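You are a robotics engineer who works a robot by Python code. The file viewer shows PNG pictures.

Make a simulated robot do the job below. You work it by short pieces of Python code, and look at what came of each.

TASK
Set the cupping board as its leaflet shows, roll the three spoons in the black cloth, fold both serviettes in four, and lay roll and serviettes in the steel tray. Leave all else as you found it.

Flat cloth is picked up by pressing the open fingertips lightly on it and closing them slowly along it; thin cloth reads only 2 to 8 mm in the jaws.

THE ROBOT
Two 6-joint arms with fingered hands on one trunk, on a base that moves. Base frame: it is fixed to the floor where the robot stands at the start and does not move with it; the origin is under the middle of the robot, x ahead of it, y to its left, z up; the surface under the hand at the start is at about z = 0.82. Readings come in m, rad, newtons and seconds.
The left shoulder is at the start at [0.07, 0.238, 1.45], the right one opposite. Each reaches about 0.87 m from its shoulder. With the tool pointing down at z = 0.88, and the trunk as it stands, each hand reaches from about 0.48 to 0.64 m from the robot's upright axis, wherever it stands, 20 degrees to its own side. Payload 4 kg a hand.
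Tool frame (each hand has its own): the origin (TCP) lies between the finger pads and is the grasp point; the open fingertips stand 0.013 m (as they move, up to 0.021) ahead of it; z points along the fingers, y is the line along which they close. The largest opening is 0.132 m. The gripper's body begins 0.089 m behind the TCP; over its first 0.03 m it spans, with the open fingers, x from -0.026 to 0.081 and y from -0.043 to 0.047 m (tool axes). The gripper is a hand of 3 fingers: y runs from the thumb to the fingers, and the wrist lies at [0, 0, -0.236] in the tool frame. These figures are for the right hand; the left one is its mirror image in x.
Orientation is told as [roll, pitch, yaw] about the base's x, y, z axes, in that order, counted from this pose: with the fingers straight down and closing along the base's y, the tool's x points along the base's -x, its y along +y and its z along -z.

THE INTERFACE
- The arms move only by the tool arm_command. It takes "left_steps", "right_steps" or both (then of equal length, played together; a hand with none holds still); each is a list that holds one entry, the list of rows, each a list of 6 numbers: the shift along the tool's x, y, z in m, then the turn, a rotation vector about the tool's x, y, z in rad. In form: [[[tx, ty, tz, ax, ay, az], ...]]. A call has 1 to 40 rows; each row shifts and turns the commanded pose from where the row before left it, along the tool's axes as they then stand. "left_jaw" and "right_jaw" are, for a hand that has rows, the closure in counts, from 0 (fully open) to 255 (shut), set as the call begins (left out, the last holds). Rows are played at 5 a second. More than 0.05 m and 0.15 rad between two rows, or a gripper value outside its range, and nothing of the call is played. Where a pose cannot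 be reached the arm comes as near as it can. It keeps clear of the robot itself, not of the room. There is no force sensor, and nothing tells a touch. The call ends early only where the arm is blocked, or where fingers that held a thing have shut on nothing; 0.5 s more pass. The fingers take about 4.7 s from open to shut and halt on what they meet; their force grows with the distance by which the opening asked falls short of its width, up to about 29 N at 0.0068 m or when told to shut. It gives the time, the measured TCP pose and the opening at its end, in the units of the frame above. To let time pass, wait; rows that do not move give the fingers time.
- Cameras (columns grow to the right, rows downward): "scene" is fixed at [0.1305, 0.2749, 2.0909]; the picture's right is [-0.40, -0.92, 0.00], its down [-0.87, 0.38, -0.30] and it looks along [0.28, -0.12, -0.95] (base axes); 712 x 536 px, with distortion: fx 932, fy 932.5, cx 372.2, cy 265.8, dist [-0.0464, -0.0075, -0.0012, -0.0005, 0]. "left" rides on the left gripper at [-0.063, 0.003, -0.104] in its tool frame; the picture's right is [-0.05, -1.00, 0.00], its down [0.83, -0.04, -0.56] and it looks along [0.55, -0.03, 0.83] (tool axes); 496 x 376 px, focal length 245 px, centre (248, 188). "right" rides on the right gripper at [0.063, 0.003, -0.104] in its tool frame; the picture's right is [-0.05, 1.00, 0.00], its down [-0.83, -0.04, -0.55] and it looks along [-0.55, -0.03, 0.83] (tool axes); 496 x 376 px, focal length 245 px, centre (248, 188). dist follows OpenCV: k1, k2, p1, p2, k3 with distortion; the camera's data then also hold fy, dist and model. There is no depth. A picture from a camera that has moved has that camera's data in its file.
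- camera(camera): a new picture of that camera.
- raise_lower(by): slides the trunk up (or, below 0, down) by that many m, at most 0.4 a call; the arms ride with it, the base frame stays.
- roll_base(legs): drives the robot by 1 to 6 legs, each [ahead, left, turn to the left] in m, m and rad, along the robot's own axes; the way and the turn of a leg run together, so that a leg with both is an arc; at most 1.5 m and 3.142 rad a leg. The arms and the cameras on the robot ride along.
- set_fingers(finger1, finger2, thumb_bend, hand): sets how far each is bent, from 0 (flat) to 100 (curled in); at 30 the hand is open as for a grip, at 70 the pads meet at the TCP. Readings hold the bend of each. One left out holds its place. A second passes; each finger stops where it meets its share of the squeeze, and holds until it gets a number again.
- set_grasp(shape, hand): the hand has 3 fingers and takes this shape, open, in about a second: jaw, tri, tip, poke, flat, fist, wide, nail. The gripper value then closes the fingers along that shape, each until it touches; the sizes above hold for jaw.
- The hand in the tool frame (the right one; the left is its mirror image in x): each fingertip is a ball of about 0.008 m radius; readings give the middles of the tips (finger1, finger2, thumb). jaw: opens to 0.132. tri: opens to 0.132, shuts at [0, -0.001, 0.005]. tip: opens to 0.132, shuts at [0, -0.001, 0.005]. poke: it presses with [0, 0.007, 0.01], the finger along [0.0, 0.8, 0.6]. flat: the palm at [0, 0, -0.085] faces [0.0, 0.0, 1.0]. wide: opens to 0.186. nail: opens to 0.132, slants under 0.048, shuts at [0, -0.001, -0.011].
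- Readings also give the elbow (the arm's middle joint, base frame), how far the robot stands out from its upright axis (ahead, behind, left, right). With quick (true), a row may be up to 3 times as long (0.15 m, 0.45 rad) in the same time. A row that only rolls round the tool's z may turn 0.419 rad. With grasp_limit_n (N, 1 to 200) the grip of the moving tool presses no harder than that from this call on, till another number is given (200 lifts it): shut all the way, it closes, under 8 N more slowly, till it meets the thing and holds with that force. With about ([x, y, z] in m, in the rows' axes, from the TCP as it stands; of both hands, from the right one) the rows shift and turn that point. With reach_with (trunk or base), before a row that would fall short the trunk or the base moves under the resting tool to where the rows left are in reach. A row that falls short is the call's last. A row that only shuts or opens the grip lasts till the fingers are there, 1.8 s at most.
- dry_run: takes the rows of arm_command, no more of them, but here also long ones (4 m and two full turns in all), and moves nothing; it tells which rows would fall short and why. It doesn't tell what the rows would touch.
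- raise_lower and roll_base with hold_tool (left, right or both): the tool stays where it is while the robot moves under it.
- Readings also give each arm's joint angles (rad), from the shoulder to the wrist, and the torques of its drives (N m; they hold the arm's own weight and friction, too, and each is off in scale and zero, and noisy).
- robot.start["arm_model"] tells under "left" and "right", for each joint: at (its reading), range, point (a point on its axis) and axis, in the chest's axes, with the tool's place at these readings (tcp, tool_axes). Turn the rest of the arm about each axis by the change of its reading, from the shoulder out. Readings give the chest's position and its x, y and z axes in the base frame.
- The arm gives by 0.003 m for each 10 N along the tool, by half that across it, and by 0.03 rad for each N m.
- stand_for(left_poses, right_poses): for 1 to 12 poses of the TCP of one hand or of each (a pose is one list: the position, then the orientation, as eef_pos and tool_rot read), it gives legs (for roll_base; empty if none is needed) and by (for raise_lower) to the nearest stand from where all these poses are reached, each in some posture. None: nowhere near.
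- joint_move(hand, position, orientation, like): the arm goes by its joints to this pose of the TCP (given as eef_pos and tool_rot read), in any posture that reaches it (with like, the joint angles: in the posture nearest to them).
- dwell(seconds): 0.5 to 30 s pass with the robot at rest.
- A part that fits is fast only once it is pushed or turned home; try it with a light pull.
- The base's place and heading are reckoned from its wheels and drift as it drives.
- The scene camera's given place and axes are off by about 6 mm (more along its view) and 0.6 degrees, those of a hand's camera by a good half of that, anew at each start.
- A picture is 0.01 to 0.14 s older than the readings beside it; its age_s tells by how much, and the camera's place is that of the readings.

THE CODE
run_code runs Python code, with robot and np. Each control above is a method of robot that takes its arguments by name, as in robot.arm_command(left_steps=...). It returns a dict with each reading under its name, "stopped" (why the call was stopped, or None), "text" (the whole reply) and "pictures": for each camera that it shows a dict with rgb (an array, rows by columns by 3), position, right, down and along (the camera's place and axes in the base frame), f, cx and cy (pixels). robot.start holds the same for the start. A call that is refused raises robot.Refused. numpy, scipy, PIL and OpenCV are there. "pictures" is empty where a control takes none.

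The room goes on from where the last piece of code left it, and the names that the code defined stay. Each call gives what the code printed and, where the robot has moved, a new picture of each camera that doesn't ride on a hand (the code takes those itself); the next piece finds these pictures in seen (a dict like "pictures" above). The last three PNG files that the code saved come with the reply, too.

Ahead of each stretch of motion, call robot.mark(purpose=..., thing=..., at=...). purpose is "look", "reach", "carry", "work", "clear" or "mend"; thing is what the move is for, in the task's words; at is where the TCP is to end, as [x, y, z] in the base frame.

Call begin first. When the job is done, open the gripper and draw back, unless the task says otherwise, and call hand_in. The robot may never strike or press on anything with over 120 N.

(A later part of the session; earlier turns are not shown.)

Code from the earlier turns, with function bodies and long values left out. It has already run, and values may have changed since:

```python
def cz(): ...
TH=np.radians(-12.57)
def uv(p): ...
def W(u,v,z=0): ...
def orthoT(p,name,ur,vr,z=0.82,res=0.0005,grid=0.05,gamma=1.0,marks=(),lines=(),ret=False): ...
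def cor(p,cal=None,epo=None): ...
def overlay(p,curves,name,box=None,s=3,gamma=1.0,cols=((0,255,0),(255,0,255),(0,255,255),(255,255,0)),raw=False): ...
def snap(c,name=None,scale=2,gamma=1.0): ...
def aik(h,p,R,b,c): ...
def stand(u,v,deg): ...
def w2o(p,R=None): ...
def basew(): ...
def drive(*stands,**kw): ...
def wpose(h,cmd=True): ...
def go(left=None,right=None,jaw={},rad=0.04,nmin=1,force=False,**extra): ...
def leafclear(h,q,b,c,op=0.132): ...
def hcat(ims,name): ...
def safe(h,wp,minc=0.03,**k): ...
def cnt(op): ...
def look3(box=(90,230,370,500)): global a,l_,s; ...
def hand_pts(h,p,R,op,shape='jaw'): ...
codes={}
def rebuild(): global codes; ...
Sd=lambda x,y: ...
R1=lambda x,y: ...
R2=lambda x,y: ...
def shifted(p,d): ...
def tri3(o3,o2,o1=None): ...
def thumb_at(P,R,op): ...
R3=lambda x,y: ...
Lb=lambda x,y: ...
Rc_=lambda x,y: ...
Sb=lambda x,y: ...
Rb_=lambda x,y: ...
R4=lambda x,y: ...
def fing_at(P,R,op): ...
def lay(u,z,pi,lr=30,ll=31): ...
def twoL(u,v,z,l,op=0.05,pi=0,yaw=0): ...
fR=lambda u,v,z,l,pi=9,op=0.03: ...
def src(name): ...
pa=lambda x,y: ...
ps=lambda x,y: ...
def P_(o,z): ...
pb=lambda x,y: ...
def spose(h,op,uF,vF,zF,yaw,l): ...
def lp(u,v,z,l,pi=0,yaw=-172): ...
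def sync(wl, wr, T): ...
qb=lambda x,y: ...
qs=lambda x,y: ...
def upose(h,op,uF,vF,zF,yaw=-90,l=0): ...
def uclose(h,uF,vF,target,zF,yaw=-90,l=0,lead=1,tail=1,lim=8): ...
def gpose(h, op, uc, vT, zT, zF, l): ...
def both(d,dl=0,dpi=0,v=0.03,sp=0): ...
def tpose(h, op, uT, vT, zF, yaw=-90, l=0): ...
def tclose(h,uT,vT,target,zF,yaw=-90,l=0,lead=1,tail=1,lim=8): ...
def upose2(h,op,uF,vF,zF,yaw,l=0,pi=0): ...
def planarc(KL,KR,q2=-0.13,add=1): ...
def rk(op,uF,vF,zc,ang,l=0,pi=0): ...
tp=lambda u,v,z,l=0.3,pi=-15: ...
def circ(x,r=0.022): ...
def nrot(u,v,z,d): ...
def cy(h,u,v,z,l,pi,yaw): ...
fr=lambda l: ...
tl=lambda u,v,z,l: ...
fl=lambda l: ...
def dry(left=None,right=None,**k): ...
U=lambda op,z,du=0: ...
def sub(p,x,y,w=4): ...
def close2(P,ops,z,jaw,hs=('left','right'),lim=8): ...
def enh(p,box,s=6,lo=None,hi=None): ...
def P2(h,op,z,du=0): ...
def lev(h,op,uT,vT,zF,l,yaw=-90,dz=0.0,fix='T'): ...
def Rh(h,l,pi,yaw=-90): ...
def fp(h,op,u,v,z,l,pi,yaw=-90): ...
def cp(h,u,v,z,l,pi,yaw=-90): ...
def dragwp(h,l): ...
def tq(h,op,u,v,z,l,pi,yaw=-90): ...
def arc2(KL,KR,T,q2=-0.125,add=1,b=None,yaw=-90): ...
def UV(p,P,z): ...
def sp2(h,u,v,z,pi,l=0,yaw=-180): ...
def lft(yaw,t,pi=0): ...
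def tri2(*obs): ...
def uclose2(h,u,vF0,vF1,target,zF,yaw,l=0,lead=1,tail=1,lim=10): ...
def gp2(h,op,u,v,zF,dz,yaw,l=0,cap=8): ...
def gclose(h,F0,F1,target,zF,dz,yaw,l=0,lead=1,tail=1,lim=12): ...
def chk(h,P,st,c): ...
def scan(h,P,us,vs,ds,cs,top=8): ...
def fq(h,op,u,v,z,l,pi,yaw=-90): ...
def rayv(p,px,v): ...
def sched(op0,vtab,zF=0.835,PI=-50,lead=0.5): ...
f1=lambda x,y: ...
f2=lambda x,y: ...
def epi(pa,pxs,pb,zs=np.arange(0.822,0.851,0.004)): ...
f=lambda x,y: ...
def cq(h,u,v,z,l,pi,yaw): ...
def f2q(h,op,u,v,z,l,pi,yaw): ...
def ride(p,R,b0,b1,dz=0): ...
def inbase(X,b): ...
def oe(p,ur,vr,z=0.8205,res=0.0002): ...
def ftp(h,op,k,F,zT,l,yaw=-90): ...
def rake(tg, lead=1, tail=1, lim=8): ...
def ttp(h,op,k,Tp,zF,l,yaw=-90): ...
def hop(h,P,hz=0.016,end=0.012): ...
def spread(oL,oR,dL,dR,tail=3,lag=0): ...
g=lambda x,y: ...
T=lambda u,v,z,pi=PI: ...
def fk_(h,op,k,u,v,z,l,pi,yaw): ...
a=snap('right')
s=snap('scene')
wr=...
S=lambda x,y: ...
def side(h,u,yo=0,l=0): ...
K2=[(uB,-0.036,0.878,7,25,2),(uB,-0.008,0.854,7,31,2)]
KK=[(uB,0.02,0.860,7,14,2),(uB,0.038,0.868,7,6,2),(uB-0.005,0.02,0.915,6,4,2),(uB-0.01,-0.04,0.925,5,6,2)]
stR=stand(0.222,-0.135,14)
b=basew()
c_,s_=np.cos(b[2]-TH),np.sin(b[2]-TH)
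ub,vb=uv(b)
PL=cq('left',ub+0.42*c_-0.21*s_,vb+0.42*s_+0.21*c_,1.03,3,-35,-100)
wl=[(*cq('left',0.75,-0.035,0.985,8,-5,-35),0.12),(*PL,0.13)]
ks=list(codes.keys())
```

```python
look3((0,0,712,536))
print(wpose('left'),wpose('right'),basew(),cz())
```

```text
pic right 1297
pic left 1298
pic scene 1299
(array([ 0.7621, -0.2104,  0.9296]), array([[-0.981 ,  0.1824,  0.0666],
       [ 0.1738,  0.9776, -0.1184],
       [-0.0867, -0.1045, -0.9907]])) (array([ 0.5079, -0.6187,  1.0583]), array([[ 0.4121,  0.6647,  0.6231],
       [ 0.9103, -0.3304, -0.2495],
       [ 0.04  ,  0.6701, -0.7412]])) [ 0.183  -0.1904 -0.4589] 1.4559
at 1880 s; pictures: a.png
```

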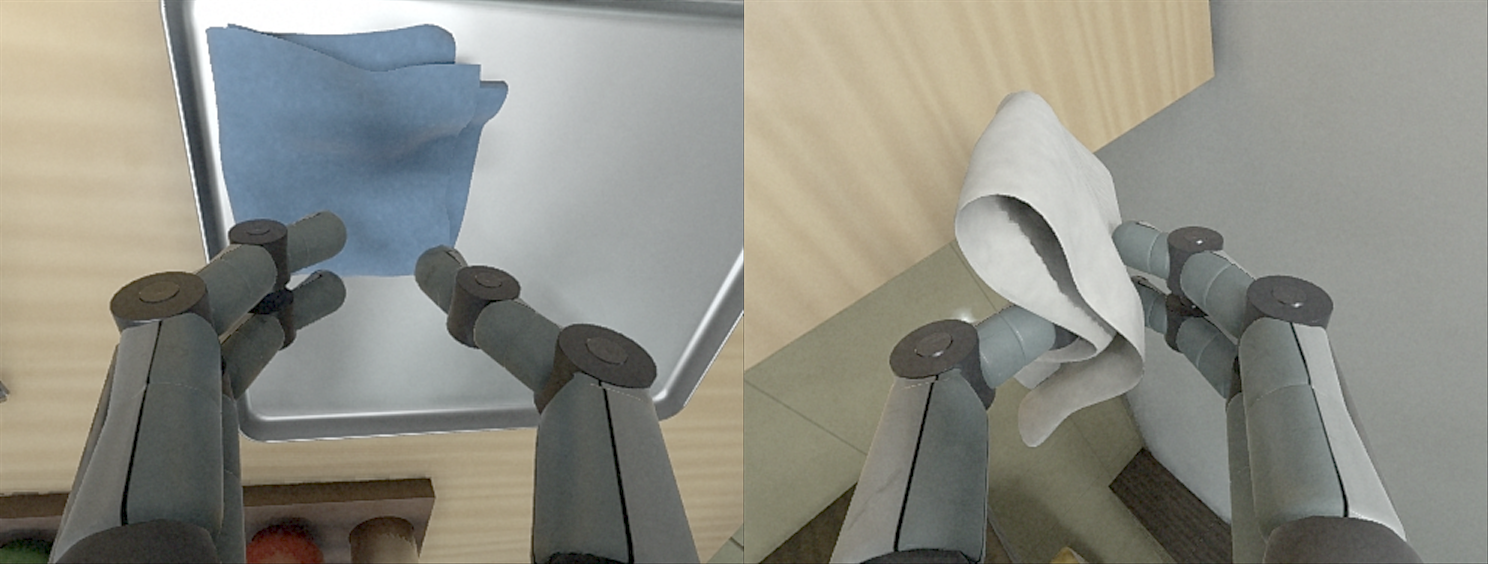

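```python
overlay(s,[],'s.png',s=2,gamma=0.7)
stR=stand(0.222,-0.135,14)
b=basew(); c_,s_=np.cos(b[2]-TH),np.sin(b[2]-TH); ub,vb=uv(b)
for (ah,lf,z,l,pi,yaw) in [(0.42,0.23,1.03,8,-35,-108),(0.42,0.23,1.03,10,-30,-104),(0.42,0.24,1.03,10,-20,-100),(0.42,0.23,1.03,12,-20,-80),(0.44,0.23,1.03,12,-10,-60),(0.44,0.23,1.03,10,-10,-30),(0.42,0.24,1.02,0,-15,-10)]:
    PL=cq('left',ub+ah*c_-lf*s_,vb+ah*s_+lf*c_,z,l,pi,yaw)
    o=[]
    for t in np.linspace(0,1,4):
        bb=b*(1-t)+np.array(stR)*t; P=ride(*PL,b,bb); q=aik('left',*P,bb,cz()); o.append((uv(P[0]).round(3).tolist(),None if q is None else leafclear('left',q,bb,cz(),0.05)))
    print((ah,lf,z,l,pi,yaw),chk('left',[PL],None,cz()),o[-1],min(k[1] for k in o if k[1]))
```

```text
(0.42, 0.23, 1.03, 8, -35, -108) [(0.27, 0.23)] ([0.571, 0.19], (0.106, 'f1')) (0.098, 'f1')
(0.42, 0.23, 1.03, 10, -30, -104) [(0.25, 0.24)] ([0.571, 0.19], (0.103, 'f1')) (0.094, 'f1')
(0.42, 0.24, 1.03, 10, -20, -100) [(0.25, 0.3)] ([0.57, 0.2], (0.099, 'f1')) (0.083, 'f1')
(0.42, 0.23, 1.03, 12, -20, -80) [(0.04, 0.26)] ([0.572, 0.19], (0.101, 'f1')) (0.085, 'f1')
(0.44, 0.23, 1.03, 12, -10, -60) [(0.0, 0.2)] ([0.592, 0.194], (0.085, 'f1')) (0.066, 'f1')
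(0.44, 0.23, 1.03, 10, -10, -30) [(-0.19, 0.18)] ([0.592, 0.194], (0.098, 'f1')) (0.072, 'f1')
(0.42, 0.24, 1.02, 0, -15, -10) [(-0.25, 0.04)] ([0.572, 0.198], (0.107, 'cam')) (0.089, 'f1')
at 1880 s; pictures: s.png
```

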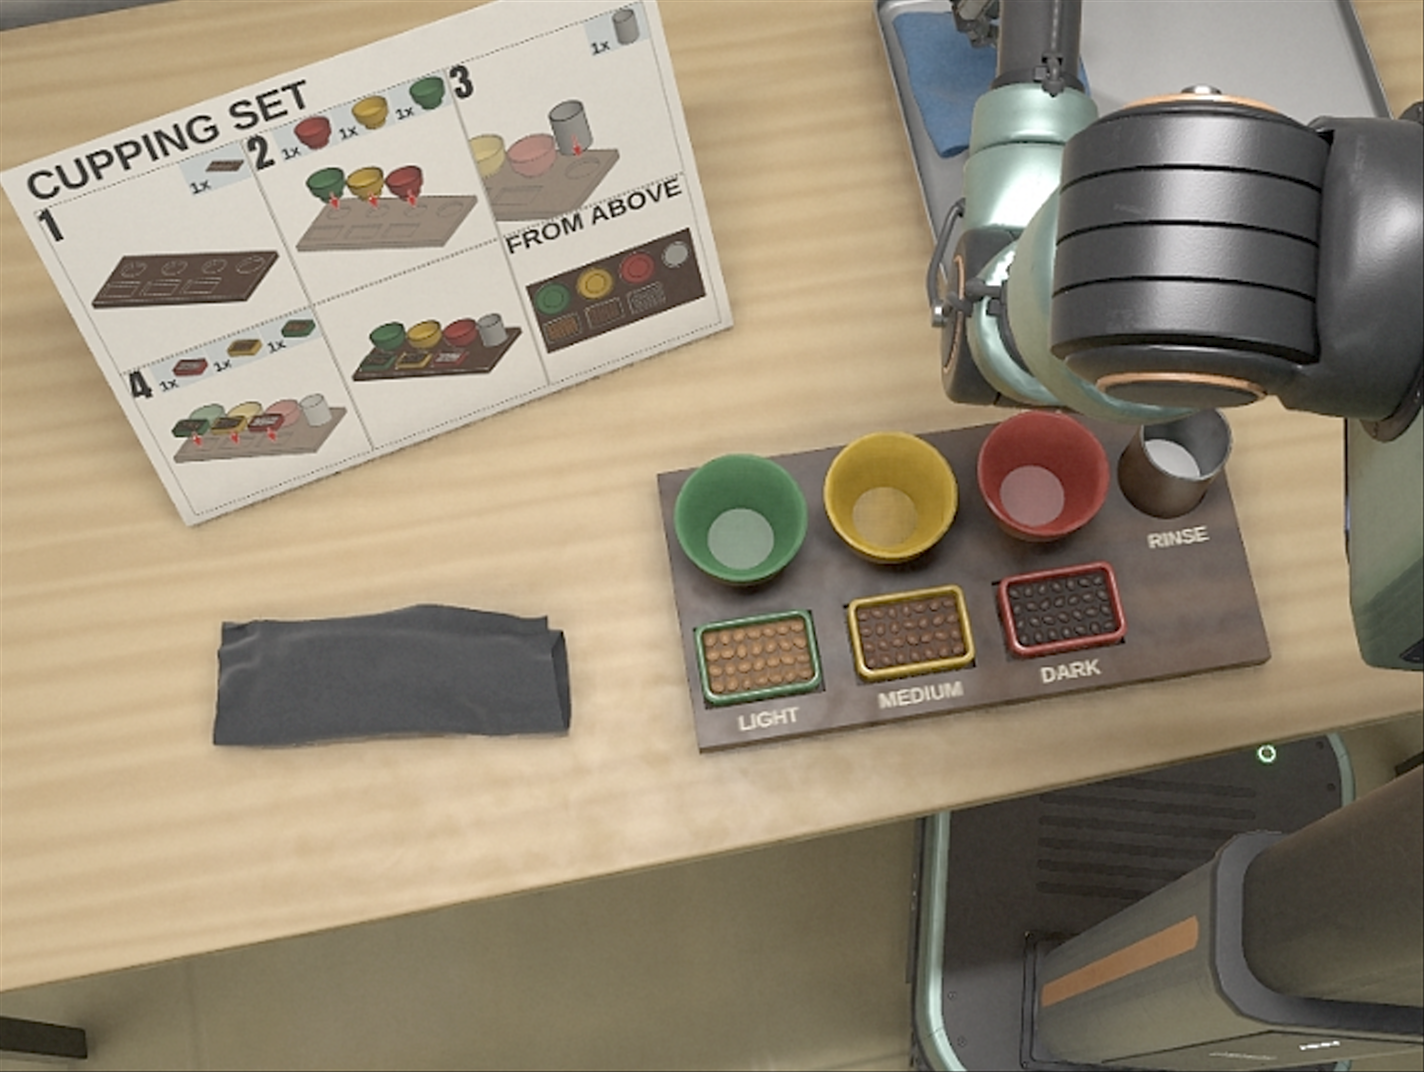

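```python
ims=[snap('left') for _ in range(4)]
m=dict(ims[0]); m['rgb']=np.mean([k['rgb'].astype(float) for k in ims],0).astype(np.uint8)
orthoT(cor(m),'b.png',(0.70,0.92),(-0.16,0.08),z=0.828,res=0.00025,grid=0.02,gamma=0.6)
overlay(m,[],'a.png',box=(120,0,360,200),s=5,gamma=0.6)
print(codes[801][:2500]); print(codes[800][:2500])
```

```text
pic left 1300
pic left 1301
pic left 1302
pic left 1303
robot.mark(purpose='clear',thing='blue serviette',at=[float(x) for x in w2o(W(uB,0.0,0.92))])
go(left=[(*cq('left',uB,0.0,0.855,7,26,2),0.01)],jaw={'left':cnt(0.022)},nmin=5)
l1=snap('left')
KK=[(uB,0.02,0.860,7,14,2),(uB,0.038,0.868,7,6,2),(uB-0.005,0.02,0.915,6,4,2),(uB-0.01,-0.04,0.925,5,6,2)]
P=[cq('left',*k) for k in KK]; print(chk('left',P,None,cz()),[round(float(hand_pts('left',*p,0.022)[:,2].min()),3) for p in P])
wl=[(*p,v) for p,v in zip(P,(0.03,0.03,0.07,0.08))]
safe('left',wl,0.04,op=0.022,rad=0.006); go(left=wl,rad=0.006)
s1=snap('scene'); l2=snap('left')
hcat([overlay(k,[],None,s=1.55,gamma=0.7) for k in (l1,l2)],'a.png')
orthoT(cor(l2),'s.png',(0.68,0.91),(-0.18,0.07),z=0.828,res=0.0003,grid=0.02,gamma=0.8)
K2=[(uB,-0.036,0.878,7,25,2),(uB,-0.008,0.854,7,31,2)]
wl=[(*cq('left',*k),0.045) for k in K2]
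safe('left',wl,0.04,op=0,rad=0.006); go(left=wl,rad=0.006)
s1=snap('scene'); l1=snap('left')
overlay(s1,[],'s.png',box=(450,0,600,100),s=7.5,gamma=0.9)
overlay(l1,[],'a.png',s=2.4,gamma=0.7)
at 1880 s; pictures: b.png, a.png
```

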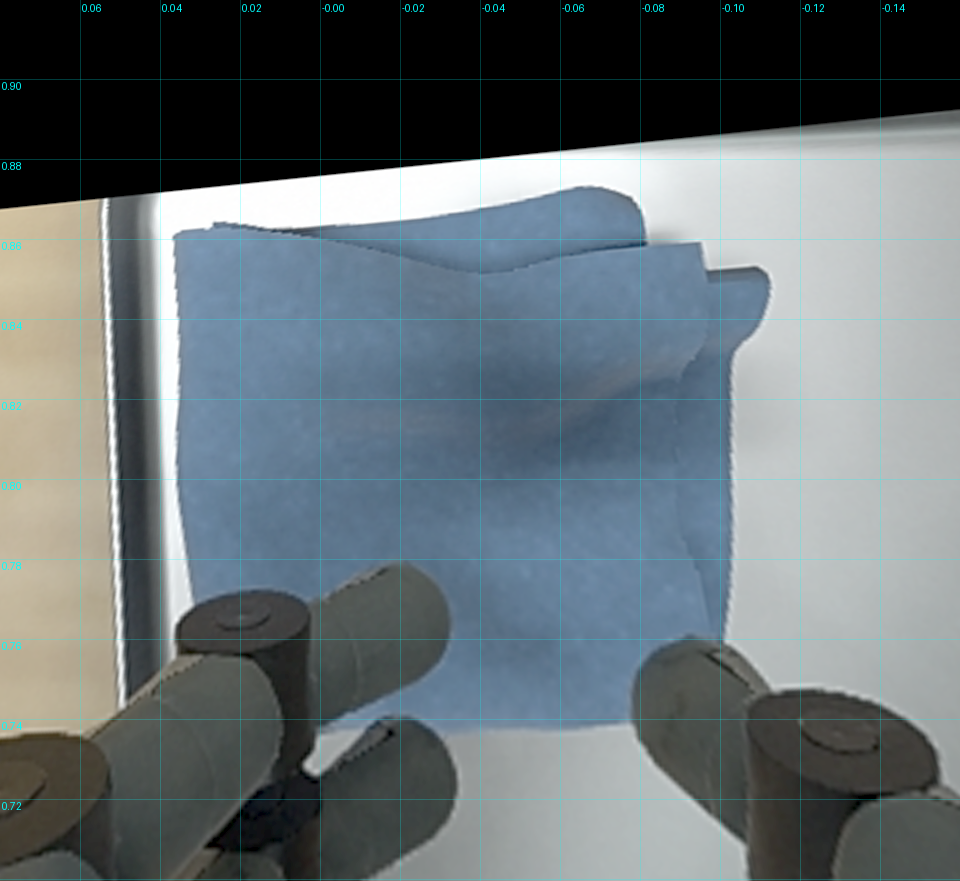

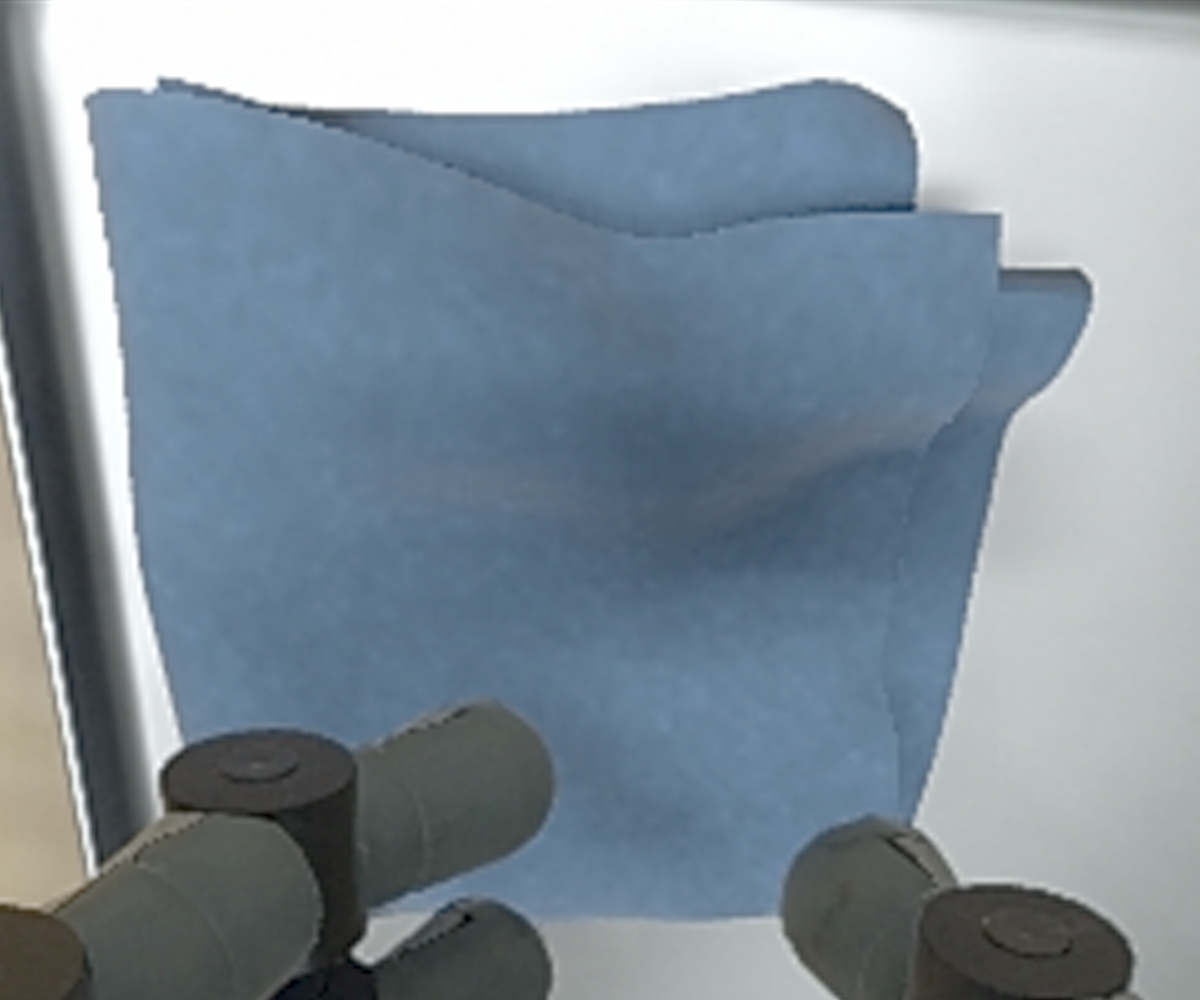

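```python
stR=stand(0.222,-0.135,14)
b=basew(); c_,s_=np.cos(b[2]-TH),np.sin(b[2]-TH); ub,vb=uv(b)
PL=cq('left',ub+0.42*c_-0.23*s_,vb+0.42*s_+0.23*c_,1.03,10,-24,-92)
print(chk('left',[PL],None,cz()))
for t in np.linspace(0,1,4):
    bb=b*(1-t)+np.array(stR)*t; P=ride(*PL,b,bb); print(uv(P[0]).round(3),leafclear('left',aik('left',*P,bb,cz()),bb,cz(),0.05))
wl=[(*cq('left',0.75,-0.035,0.985,10,-5,-35),0.12),(*PL,0.13)]
print(chk('left',[w[:2] for w in wl],None,cz()))
KK=[(0.775,-0.22,1.03,12,-18,-125),(0.80,-0.165,0.99,9,12,-178)]
K2=[(0.80,-0.148,0.962,7,13,-178),(0.80,-0.15,0.941,7,12,-178),(0.80,-0.272,0.854,7,31,-178)]
print(chk('right',[cq('right',*k) for k in KK+K2],(0.222,-0.135,14),cz()))
safe('left',wl,0.04,op=0.04,rad=0.03)
robot.mark(purpose='clear',thing='blue serviette',at=[float(x) for x in w2o(PL[0])])
go(left=wl,rad=0.03,jaw={'left':cnt(0.04)})
robot.mark(purpose='carry',thing='white serviette',at=[float(x) for x in w2o(W(0.80,-0.272,0.854))])
drive(stR)
print(chk('right',[cq('right',*k) for k in KK+K2],None,cz()))
wr=[(*cq('right',*k),0.08) for k in KK]
safe('right',wr,0.04,op=0,rad=0.02); go(right=wr,rad=0.02)
look3((440,0,712,180))
orthoT(cor(a),'b.png',(0.55,0.95),(-0.38,0.10),z=0.843,res=0.0006,grid=0.02,gamma=0.9)
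```

```text
[(0.1, 0.25)]
[ 0.681 -0.021] (0.204, 'hand')
[0.655 0.055] (0.137, 'f1')
[0.619 0.126] (0.089, 'f1')
[0.572 0.19 ] (0.101, 'f1')
[(-0.03, 0.28), (0.1, 0.25)]
[(-0.18, 0.37), (-0.08, 0.35), (-0.1, 0.42), (-0.1, 0.48), (0.3, 0.81)]
left rows 16 margin 0.14 leaflet (0.167, 'f1', [0.774, -0.038])
  left at [ 0.6837 -0.1042  1.0345] err mm [-0.4  0.6  0.4] deg 0.10 open 0.0403 bend [58.0, 58.0, 58.0] cz 1.4559
legs [[0.002 0.011 0.484]] stopped None now [ 0.2249 -0.1344] deg 13.1 ep 57 t 1885.9
[(-0.21, 0.37), (-0.1, 0.35), (-0.12, 0.42), (-0.12, 0.48), (0.28, 0.8)]
right rows 18 margin -0.03 leaflet (0.317, 'f2', [0.799, -0.166])
Traceback (most recent call last):
  File "code809", line 19, in <module>
    safe('right',wr,0.04,op=0,rad=0.02); go(right=wr,rad=0.02)
    ~~~~^^^^^^^^^^^^^^^^^^^^^^^^^^^^^^^
  File "code90", line 21, in safe
    print(h,'rows',len(seq),'margin %.2f'%mg,'leaflet',min(cl)); assert min(cl)[0]>=minc and mg>0
                                                                        ^^^^^^^^^^^^^^^^^^^^^^^^^
AssertionError
at 1886 s; pictures: scene
```

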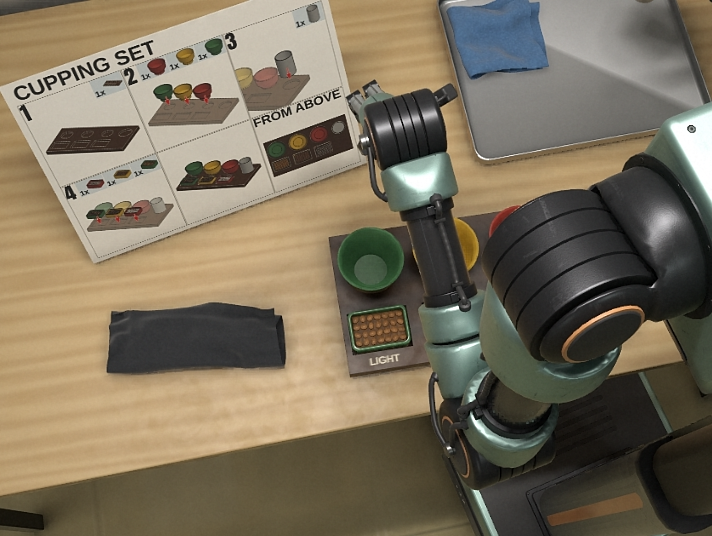

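```python
p_,R_=wpose('right'); print(uv(p_),p_[2])
for v1 in [(0.775,-0.22,1.03,18,-18,-125),(0.775,-0.24,1.03,16,-10,-125),(0.775,-0.24,1.03,14,0,-135)]:
    print(v1,chk('right',[cq('right',*v1)],None,cz()))
KK=[(0.775,-0.235,1.03,16,-12,-128),(0.80,-0.165,0.99,9,13,-178)]
wr=[(*cq('right',*k),0.08) for k in KK]
safe('right',wr,0.04,op=0,rad=0.02); go(right=wr,rad=0.02)
look3((440,0,712,180))
orthoT(cor(a),'b.png',(0.55,0.95),(-0.38,0.10),z=0.843,res=0.0006,grid=0.02,gamma=0.9)
```

```text
[ 0.7446 -0.2586] 1.0584
(0.775, -0.22, 1.03, 18, -18, -125) [(-0.14, 0.44)]
(0.775, -0.24, 1.03, 16, -10, -125) [(0.02, 0.29)]
(0.775, -0.24, 1.03, 14, 0, -135) [(0.08, 0.19)]
right rows 18 margin 0.08 leaflet (0.319, 'f2', [0.799, -0.166])
  right at [ 0.7808 -0.2652  0.9942] err mm [ 0.1 -0.2 -0.2] deg 0.23 open 0.0055 bend [71.0, 71.0, 69.0] cz 1.4559
pic right 1304
pic left 1305
pic scene 1306
at 1892 s; pictures: scene, a.png, s.png, b.png
```

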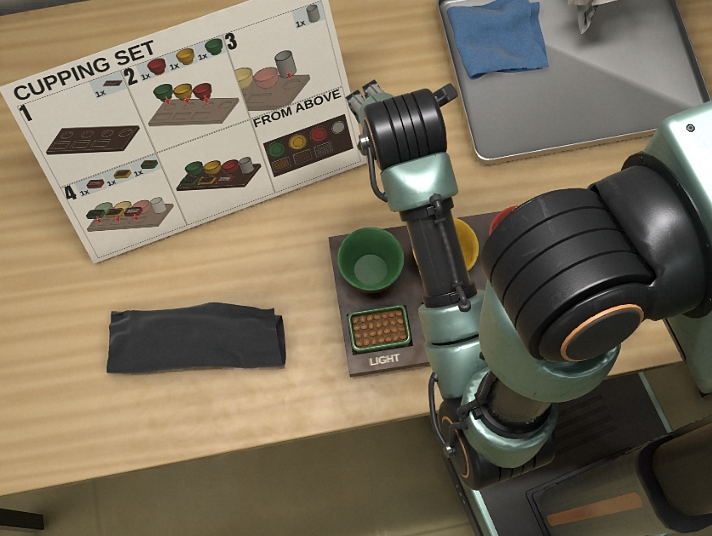

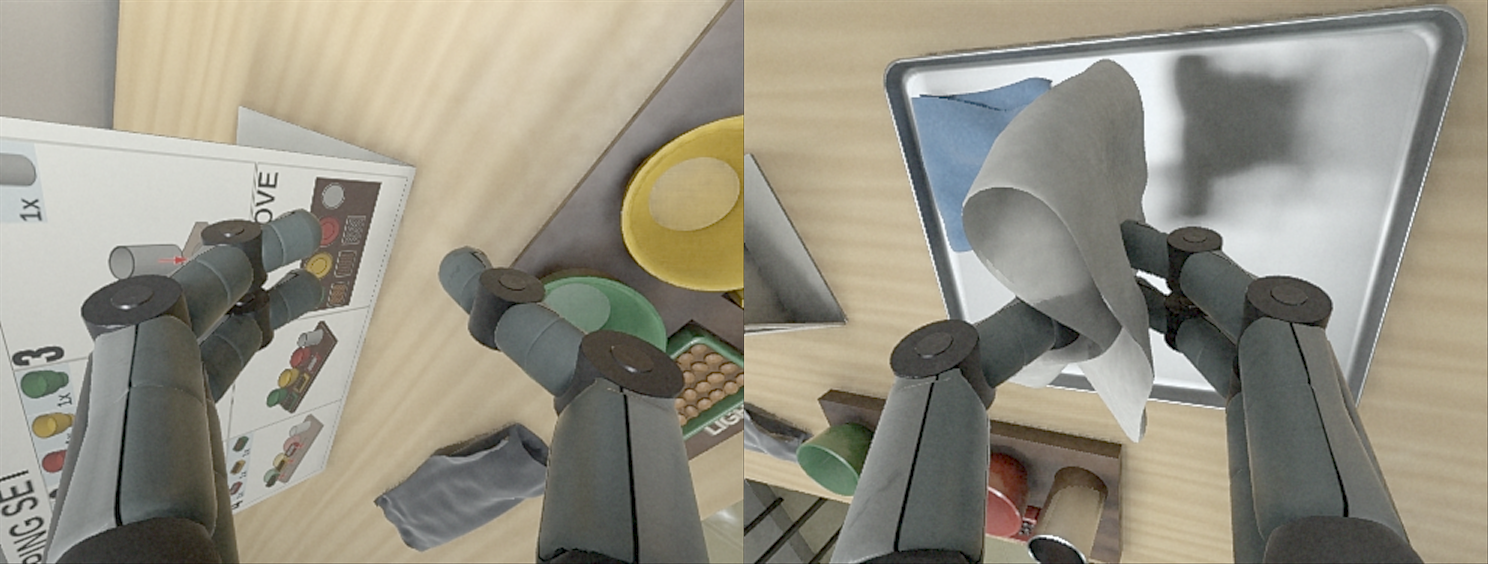

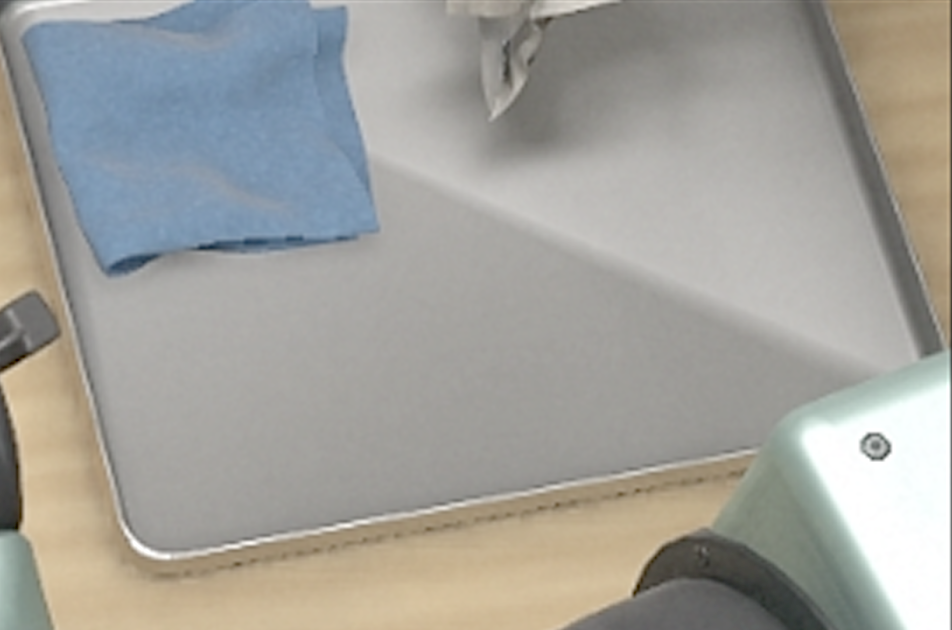

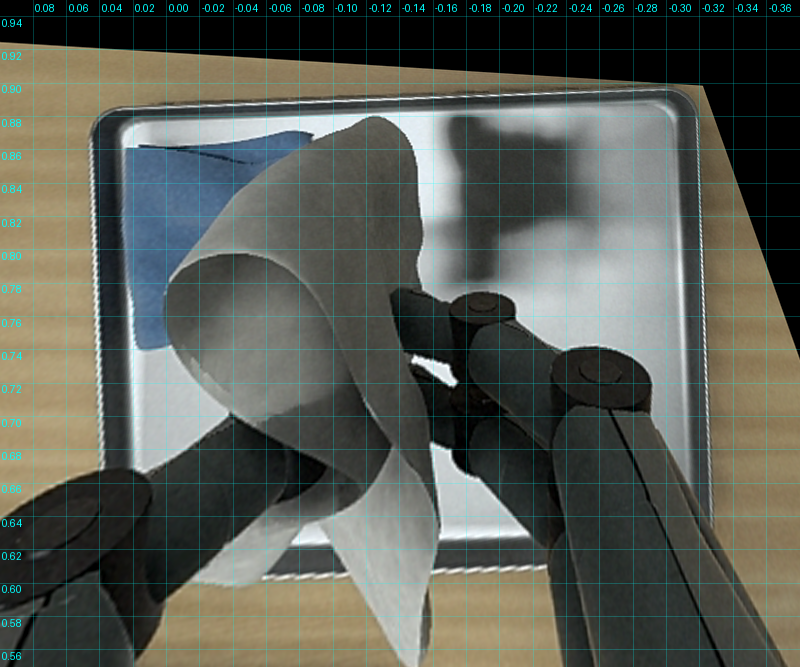

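```python
uW=0.80
KK=[(uW,-0.138,0.962,7,13,-178),(uW,-0.138,0.941,7,12,-178)]
P=[cq('right',*k) for k in KK]; print(chk('right',P,None,cz()))
wr=[(*p,v) for p,v in zip(P,(0.07,0.05))]
safe('right',wr,0.04,op=0,rad=0.008); go(right=wr,rad=0.008)
a=snap('right'); s=snap('scene')
overlay(s,[],'s.png',box=(500,0,650,100),s=7.5,gamma=0.9)
overlay(a,[],'a.png',s=2.4,gamma=0.7)
```

```text
[(-0.14, 0.43), (-0.14, 0.49)]
right rows 6 margin 0.03 leaflet (0.291, 'f2', [0.799, -0.139])
  right at [ 0.7851 -0.2388  0.9445] err mm [ 0.4 -0.6 -1. ] deg 0.16 open 0.0055 bend [71.0, 71.0, 69.0] cz 1.4559
pic right 1307
pic scene 1308
at 1898 s; pictures: scene, s.png, a.png
```

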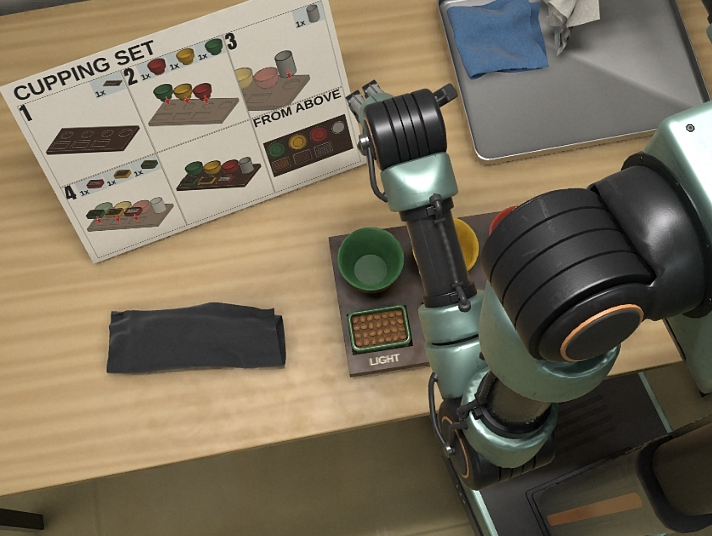

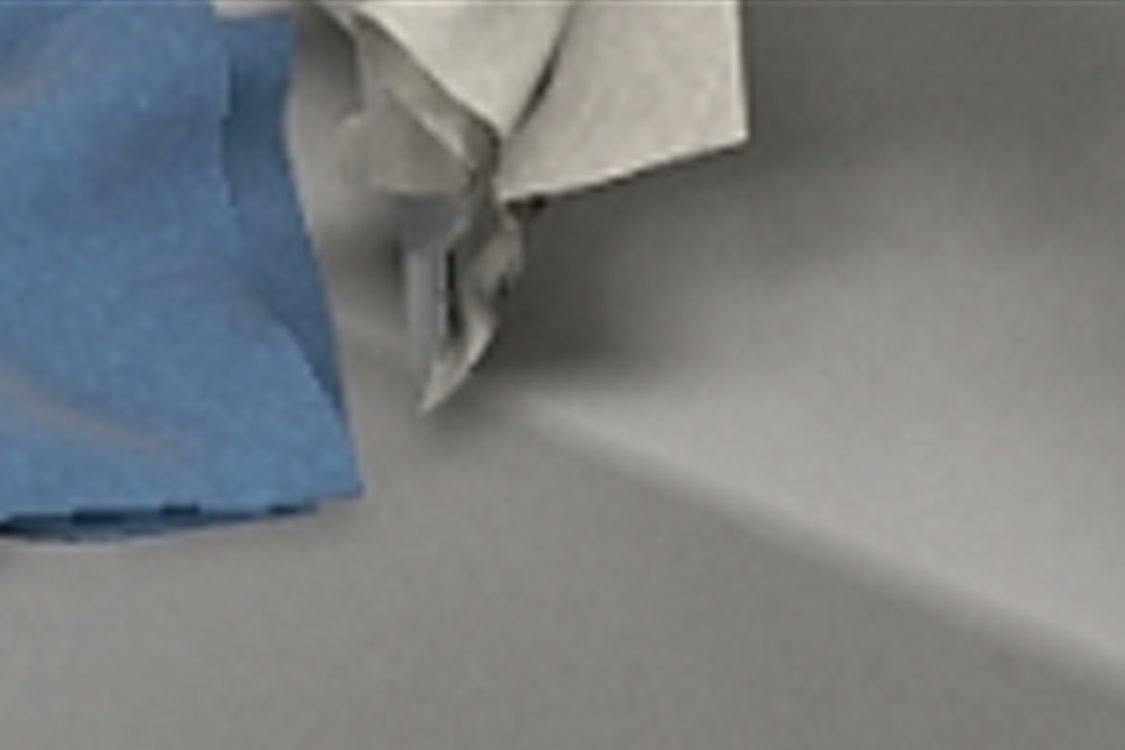

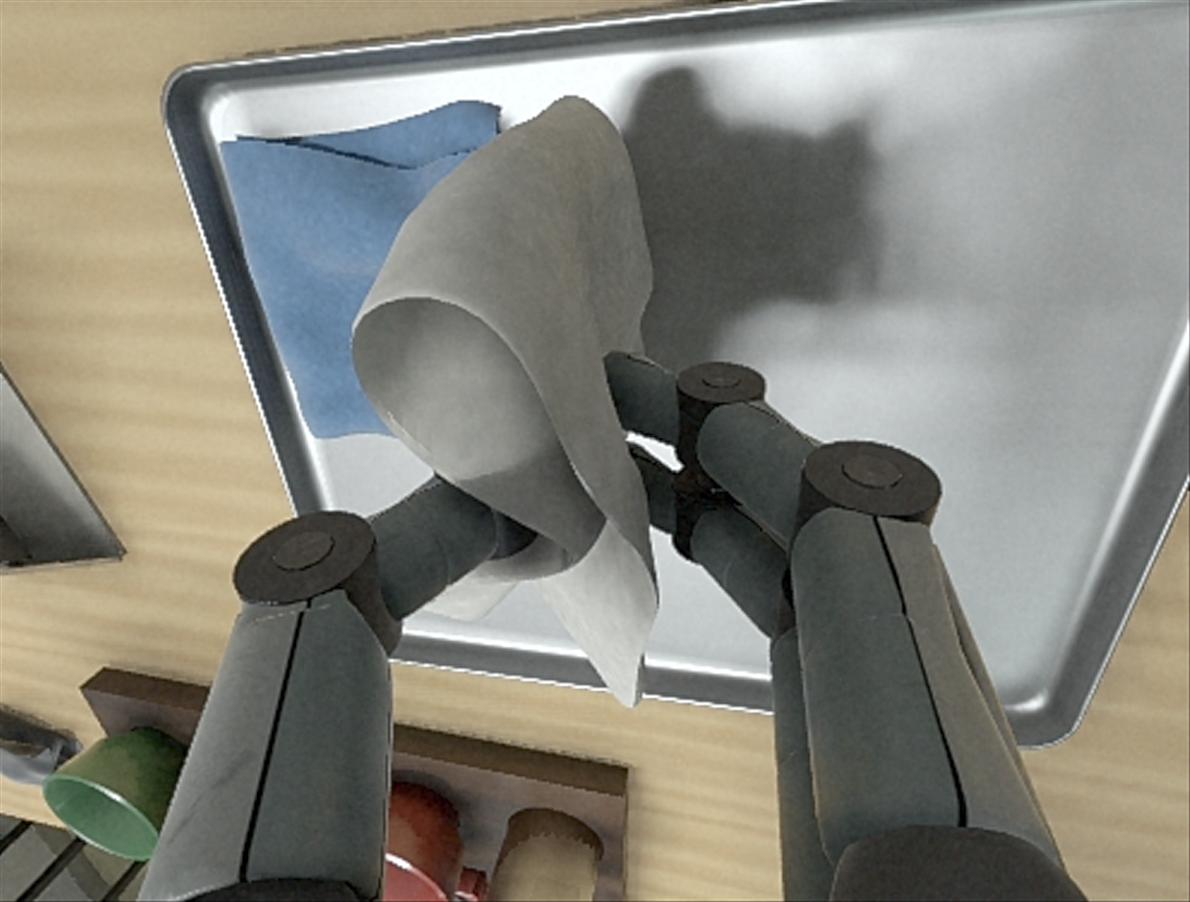

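```python
KK=[(uW,-0.166,0.925,7,13,-178),(uW,-0.201,0.902,7,19,-178)]
P=[cq('right',*k) for k in KK]; print(chk('right',P,None,cz()))
wr=[(*p,0.045) for p in P]
safe('right',wr,0.04,op=0,rad=0.006); go(right=wr,rad=0.006)
a=snap('right'); s=snap('scene')
overlay(s,[],'s.png',box=(500,0,650,100),s=7.5,gamma=0.9)
overlay(a,[],'a.png',s=2.4,gamma=0.7)
```

```text
[(-0.07, 0.52), (0.07, 0.61)]
right rows 9 margin 0.05 leaflet (0.298, 'f2', [0.799, -0.146])
  right at [ 0.7754 -0.3018  0.9062] err mm [-0.2 -0.7 -0.1] deg 0.34 open 0.0055 bend [71.0, 71.0, 69.0] cz 1.4559
pic right 1309
pic scene 1310
at 1905 s; pictures: scene, s.png, a.png
```

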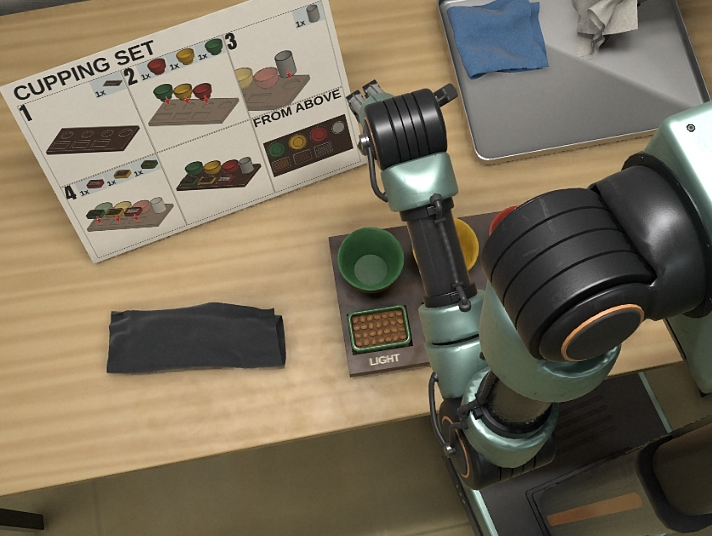

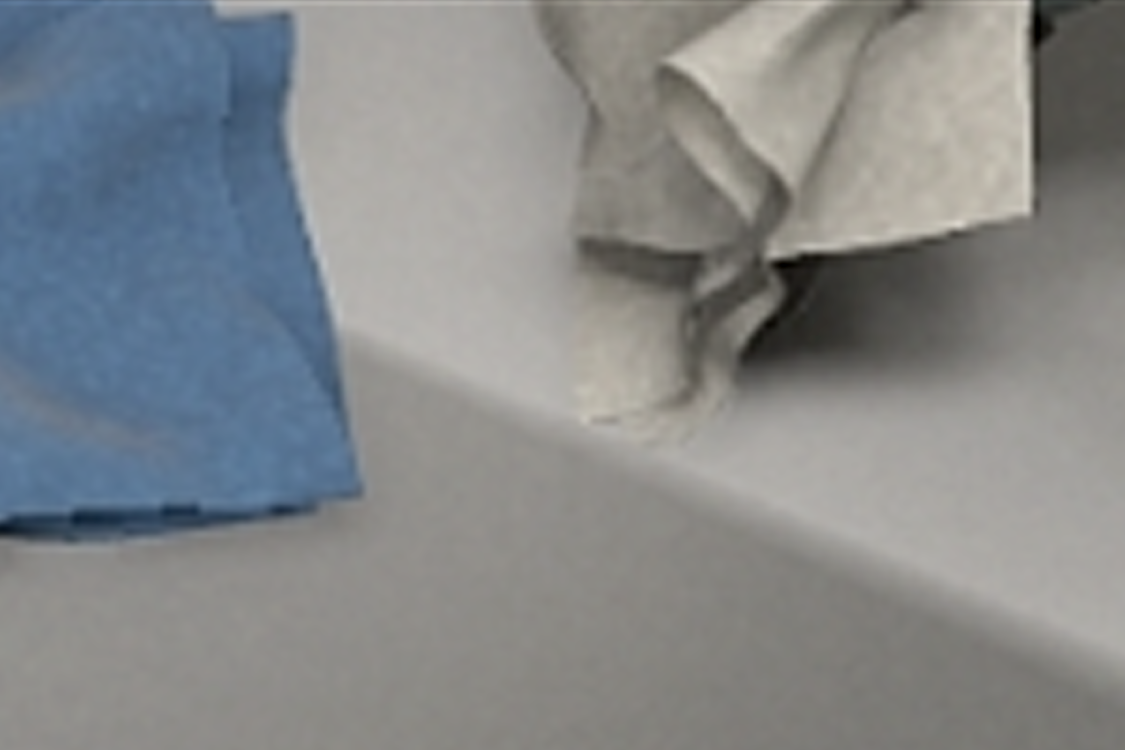

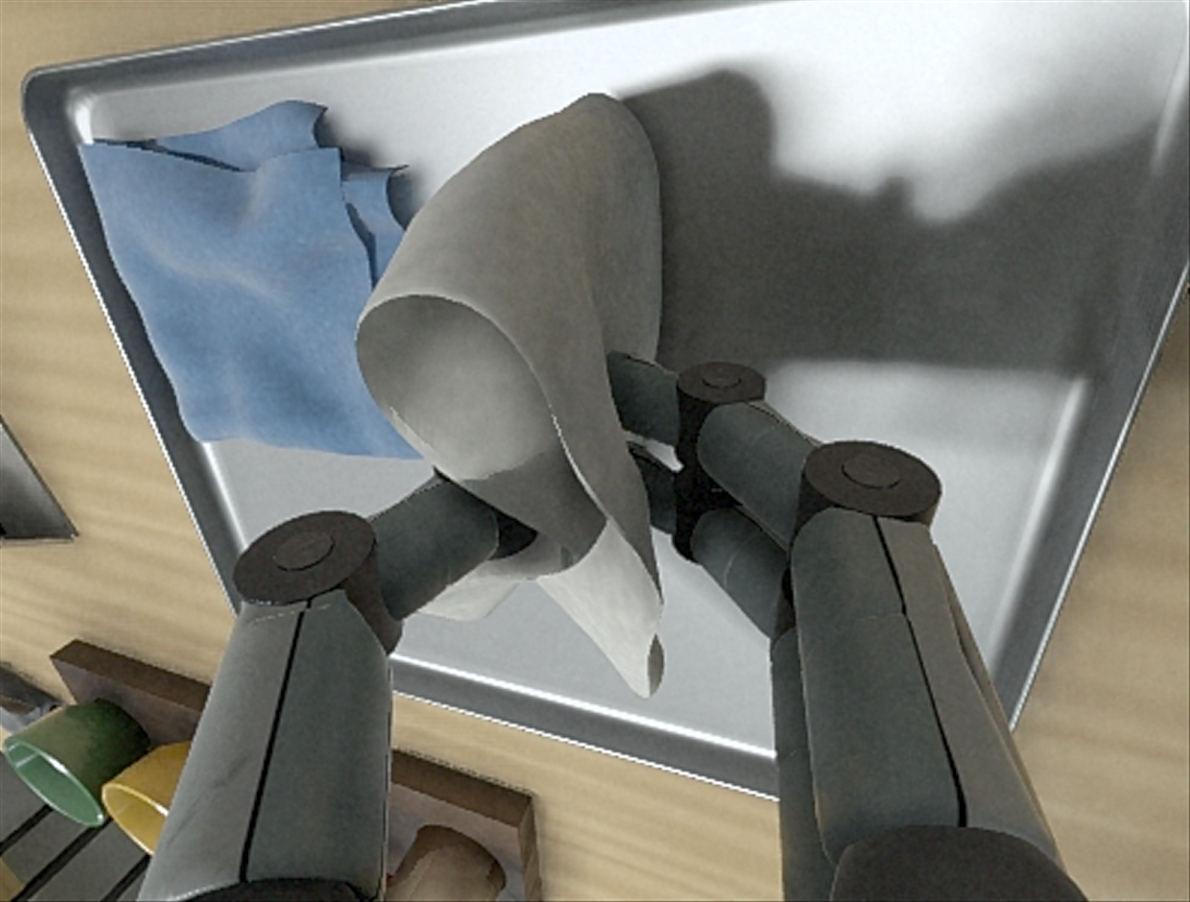

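```python
print(UV(cor(s),[(500+580/7.5,418/7.5),(500+580/7.5,245/7.5),(500+360/7.5,495/7.5)],0.826))
KK=[(uW,-0.233,0.878,7,25,-178),(uW,-0.258,0.854,7,31,-178)]
P=[cq('right',*k) for k in KK]; print(chk('right',P,None,cz()))
wr=[(*p,0.045) for p in P]
safe('right',wr,0.04,op=0,rad=0.006); go(right=wr,rad=0.006)
a=snap('right'); s=snap('scene')
overlay(s,[],'s.png',box=(530,0,680,100),s=7.5,gamma=0.9)
overlay(a,[],'a.png',s=2.4,gamma=0.7)
```

```text
[(0.743, -0.167), (0.782, -0.178), (0.734, -0.118)]
[(0.18, 0.72), (0.25, 0.81)]
right rows 9 margin 0.26 leaflet (0.37, 'f2', [0.799, -0.209])
  right at [ 0.7665 -0.359   0.8585] err mm [-0.9 -0.6  0.6] deg 0.30 open 0.0055 bend [71.0, 71.0, 69.0] cz 1.4559
pic right 1311
pic scene 1312
at 1910 s; pictures: scene, s.png, a.png
```

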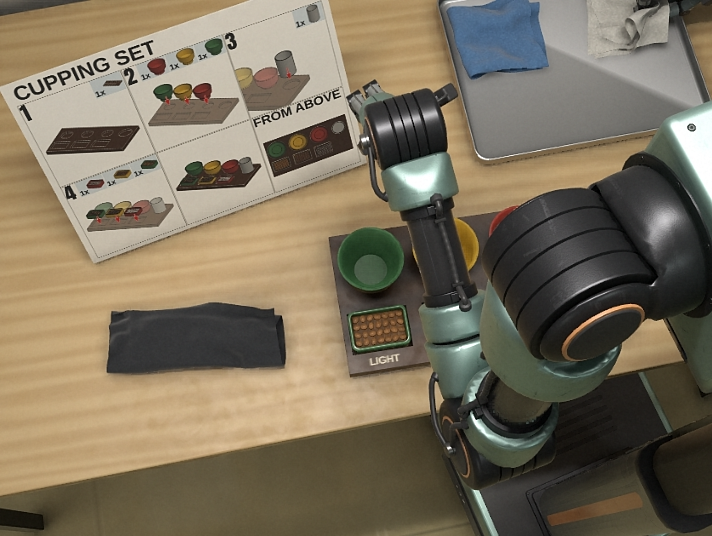

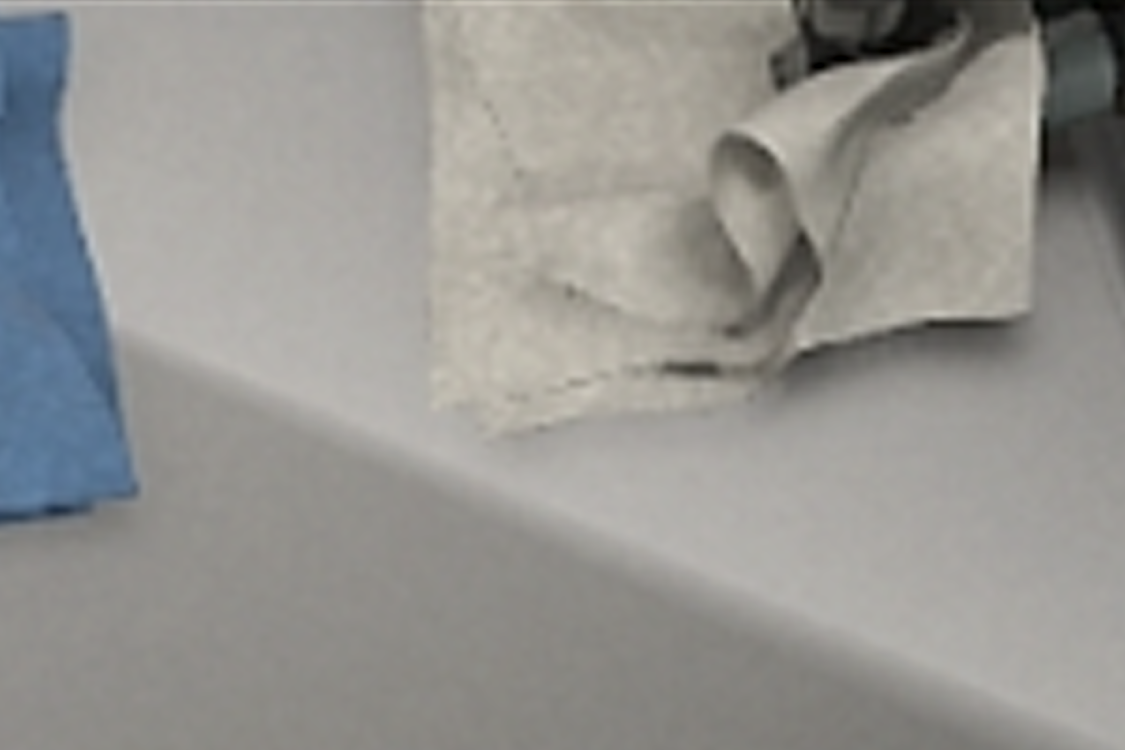

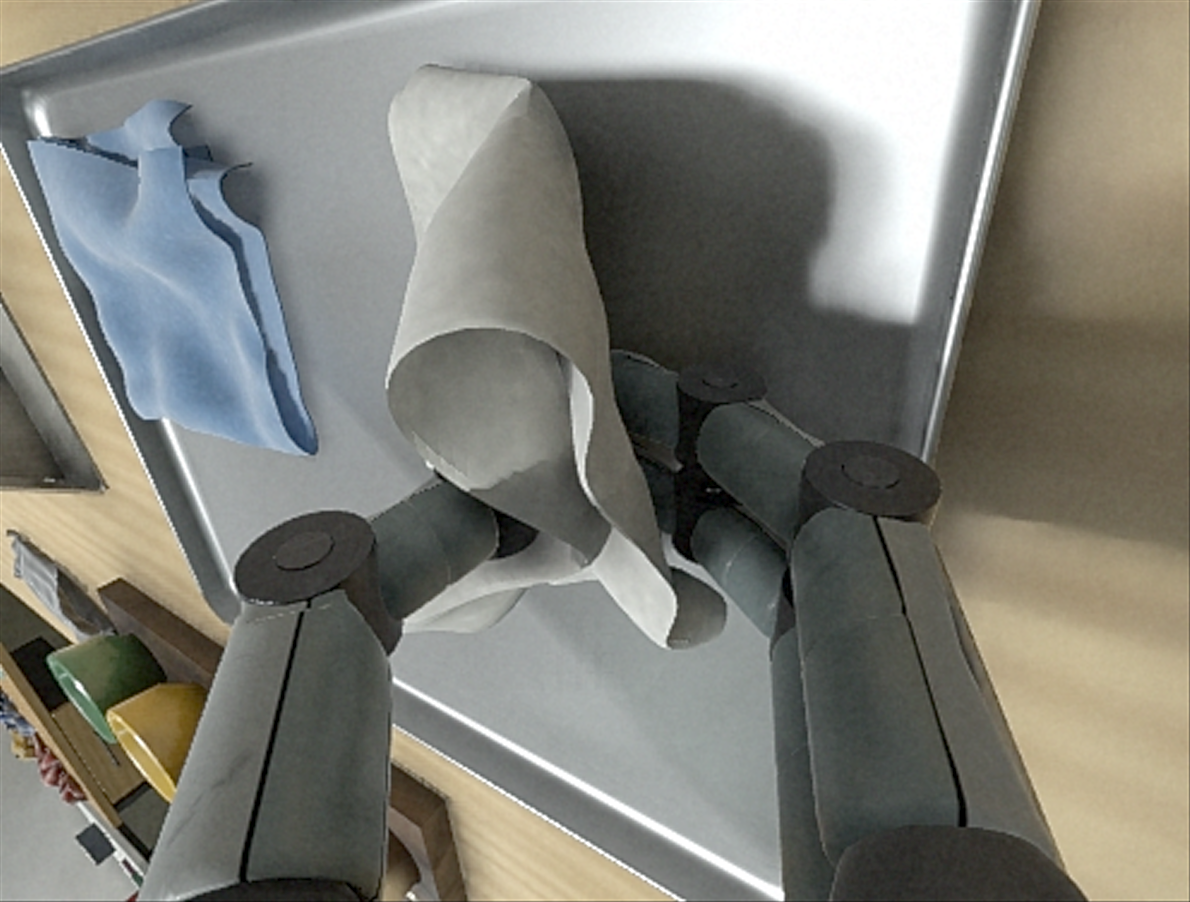

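```python
robot.mark(purpose='clear',thing='white serviette',at=[float(x) for x in w2o(W(uW,-0.24,0.925))])
go(right=[(*cq('right',uW,-0.266,0.855,7,26,-178),0.01)],jaw={'right':cnt(0.022)},nmin=5)
a1=snap('right'); s1=snap('scene')
KK=[(uW,-0.286,0.860,7,14,-178),(uW,-0.306,0.868,7,6,-178),(uW-0.005,-0.30,0.915,6,4,-178),(uW-0.01,-0.24,0.935,5,6,-178)]
P=[cq('right',*k) for k in KK]; print(chk('right',P,None,cz()),[round(float(hand_pts('right',*p,0.022)[:,2].min()),3) for p in P])
wr=[(*p,v) for p,v in zip(P,(0.03,0.03,0.07,0.08))]
safe('right',wr,0.04,op=0.022,rad=0.006); go(right=wr,rad=0.006)
s=snap('scene'); a=snap('right')
hcat([overlay(k,[],None,s=1.55,gamma=0.9) for k in (a1,a)],'a.png')
hcat([overlay(k,[],None,box=(560,0,690,80),s=5.8,gamma=1.0) for k in (s1,s)],'s.png')
orthoT(cor(a),'b.png',(0.68,0.91),(-0.34,-0.09),z=0.828,res=0.0003,grid=0.02,gamma=1.0)
```

```text
right at [ 0.7656 -0.3665  0.8598] err mm [-0.7 -0.5  0.7] deg 0.28 open 0.0227 bend [63.0, 63.0, 64.0] cz 1.4559
pic right 1313
pic scene 1314
[(0.2, 0.71), (0.18, 0.65), (0.16, 0.47), (0.04, 0.39)] [0.854, 0.864, 0.912, 0.932]
right rows 15 margin 0.21 leaflet (0.382, 'f2', [0.79, -0.24])
  right at [ 0.7597 -0.3371  0.9398] err mm [-0.7  0.2  0.2] deg 0.38 open 0.0227 bend [63.0, 63.0, 64.0] cz 1.4559
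pic scene 1315
pic right 1316
at 1915 s; pictures: scene, a.png, s.png, b.png
```

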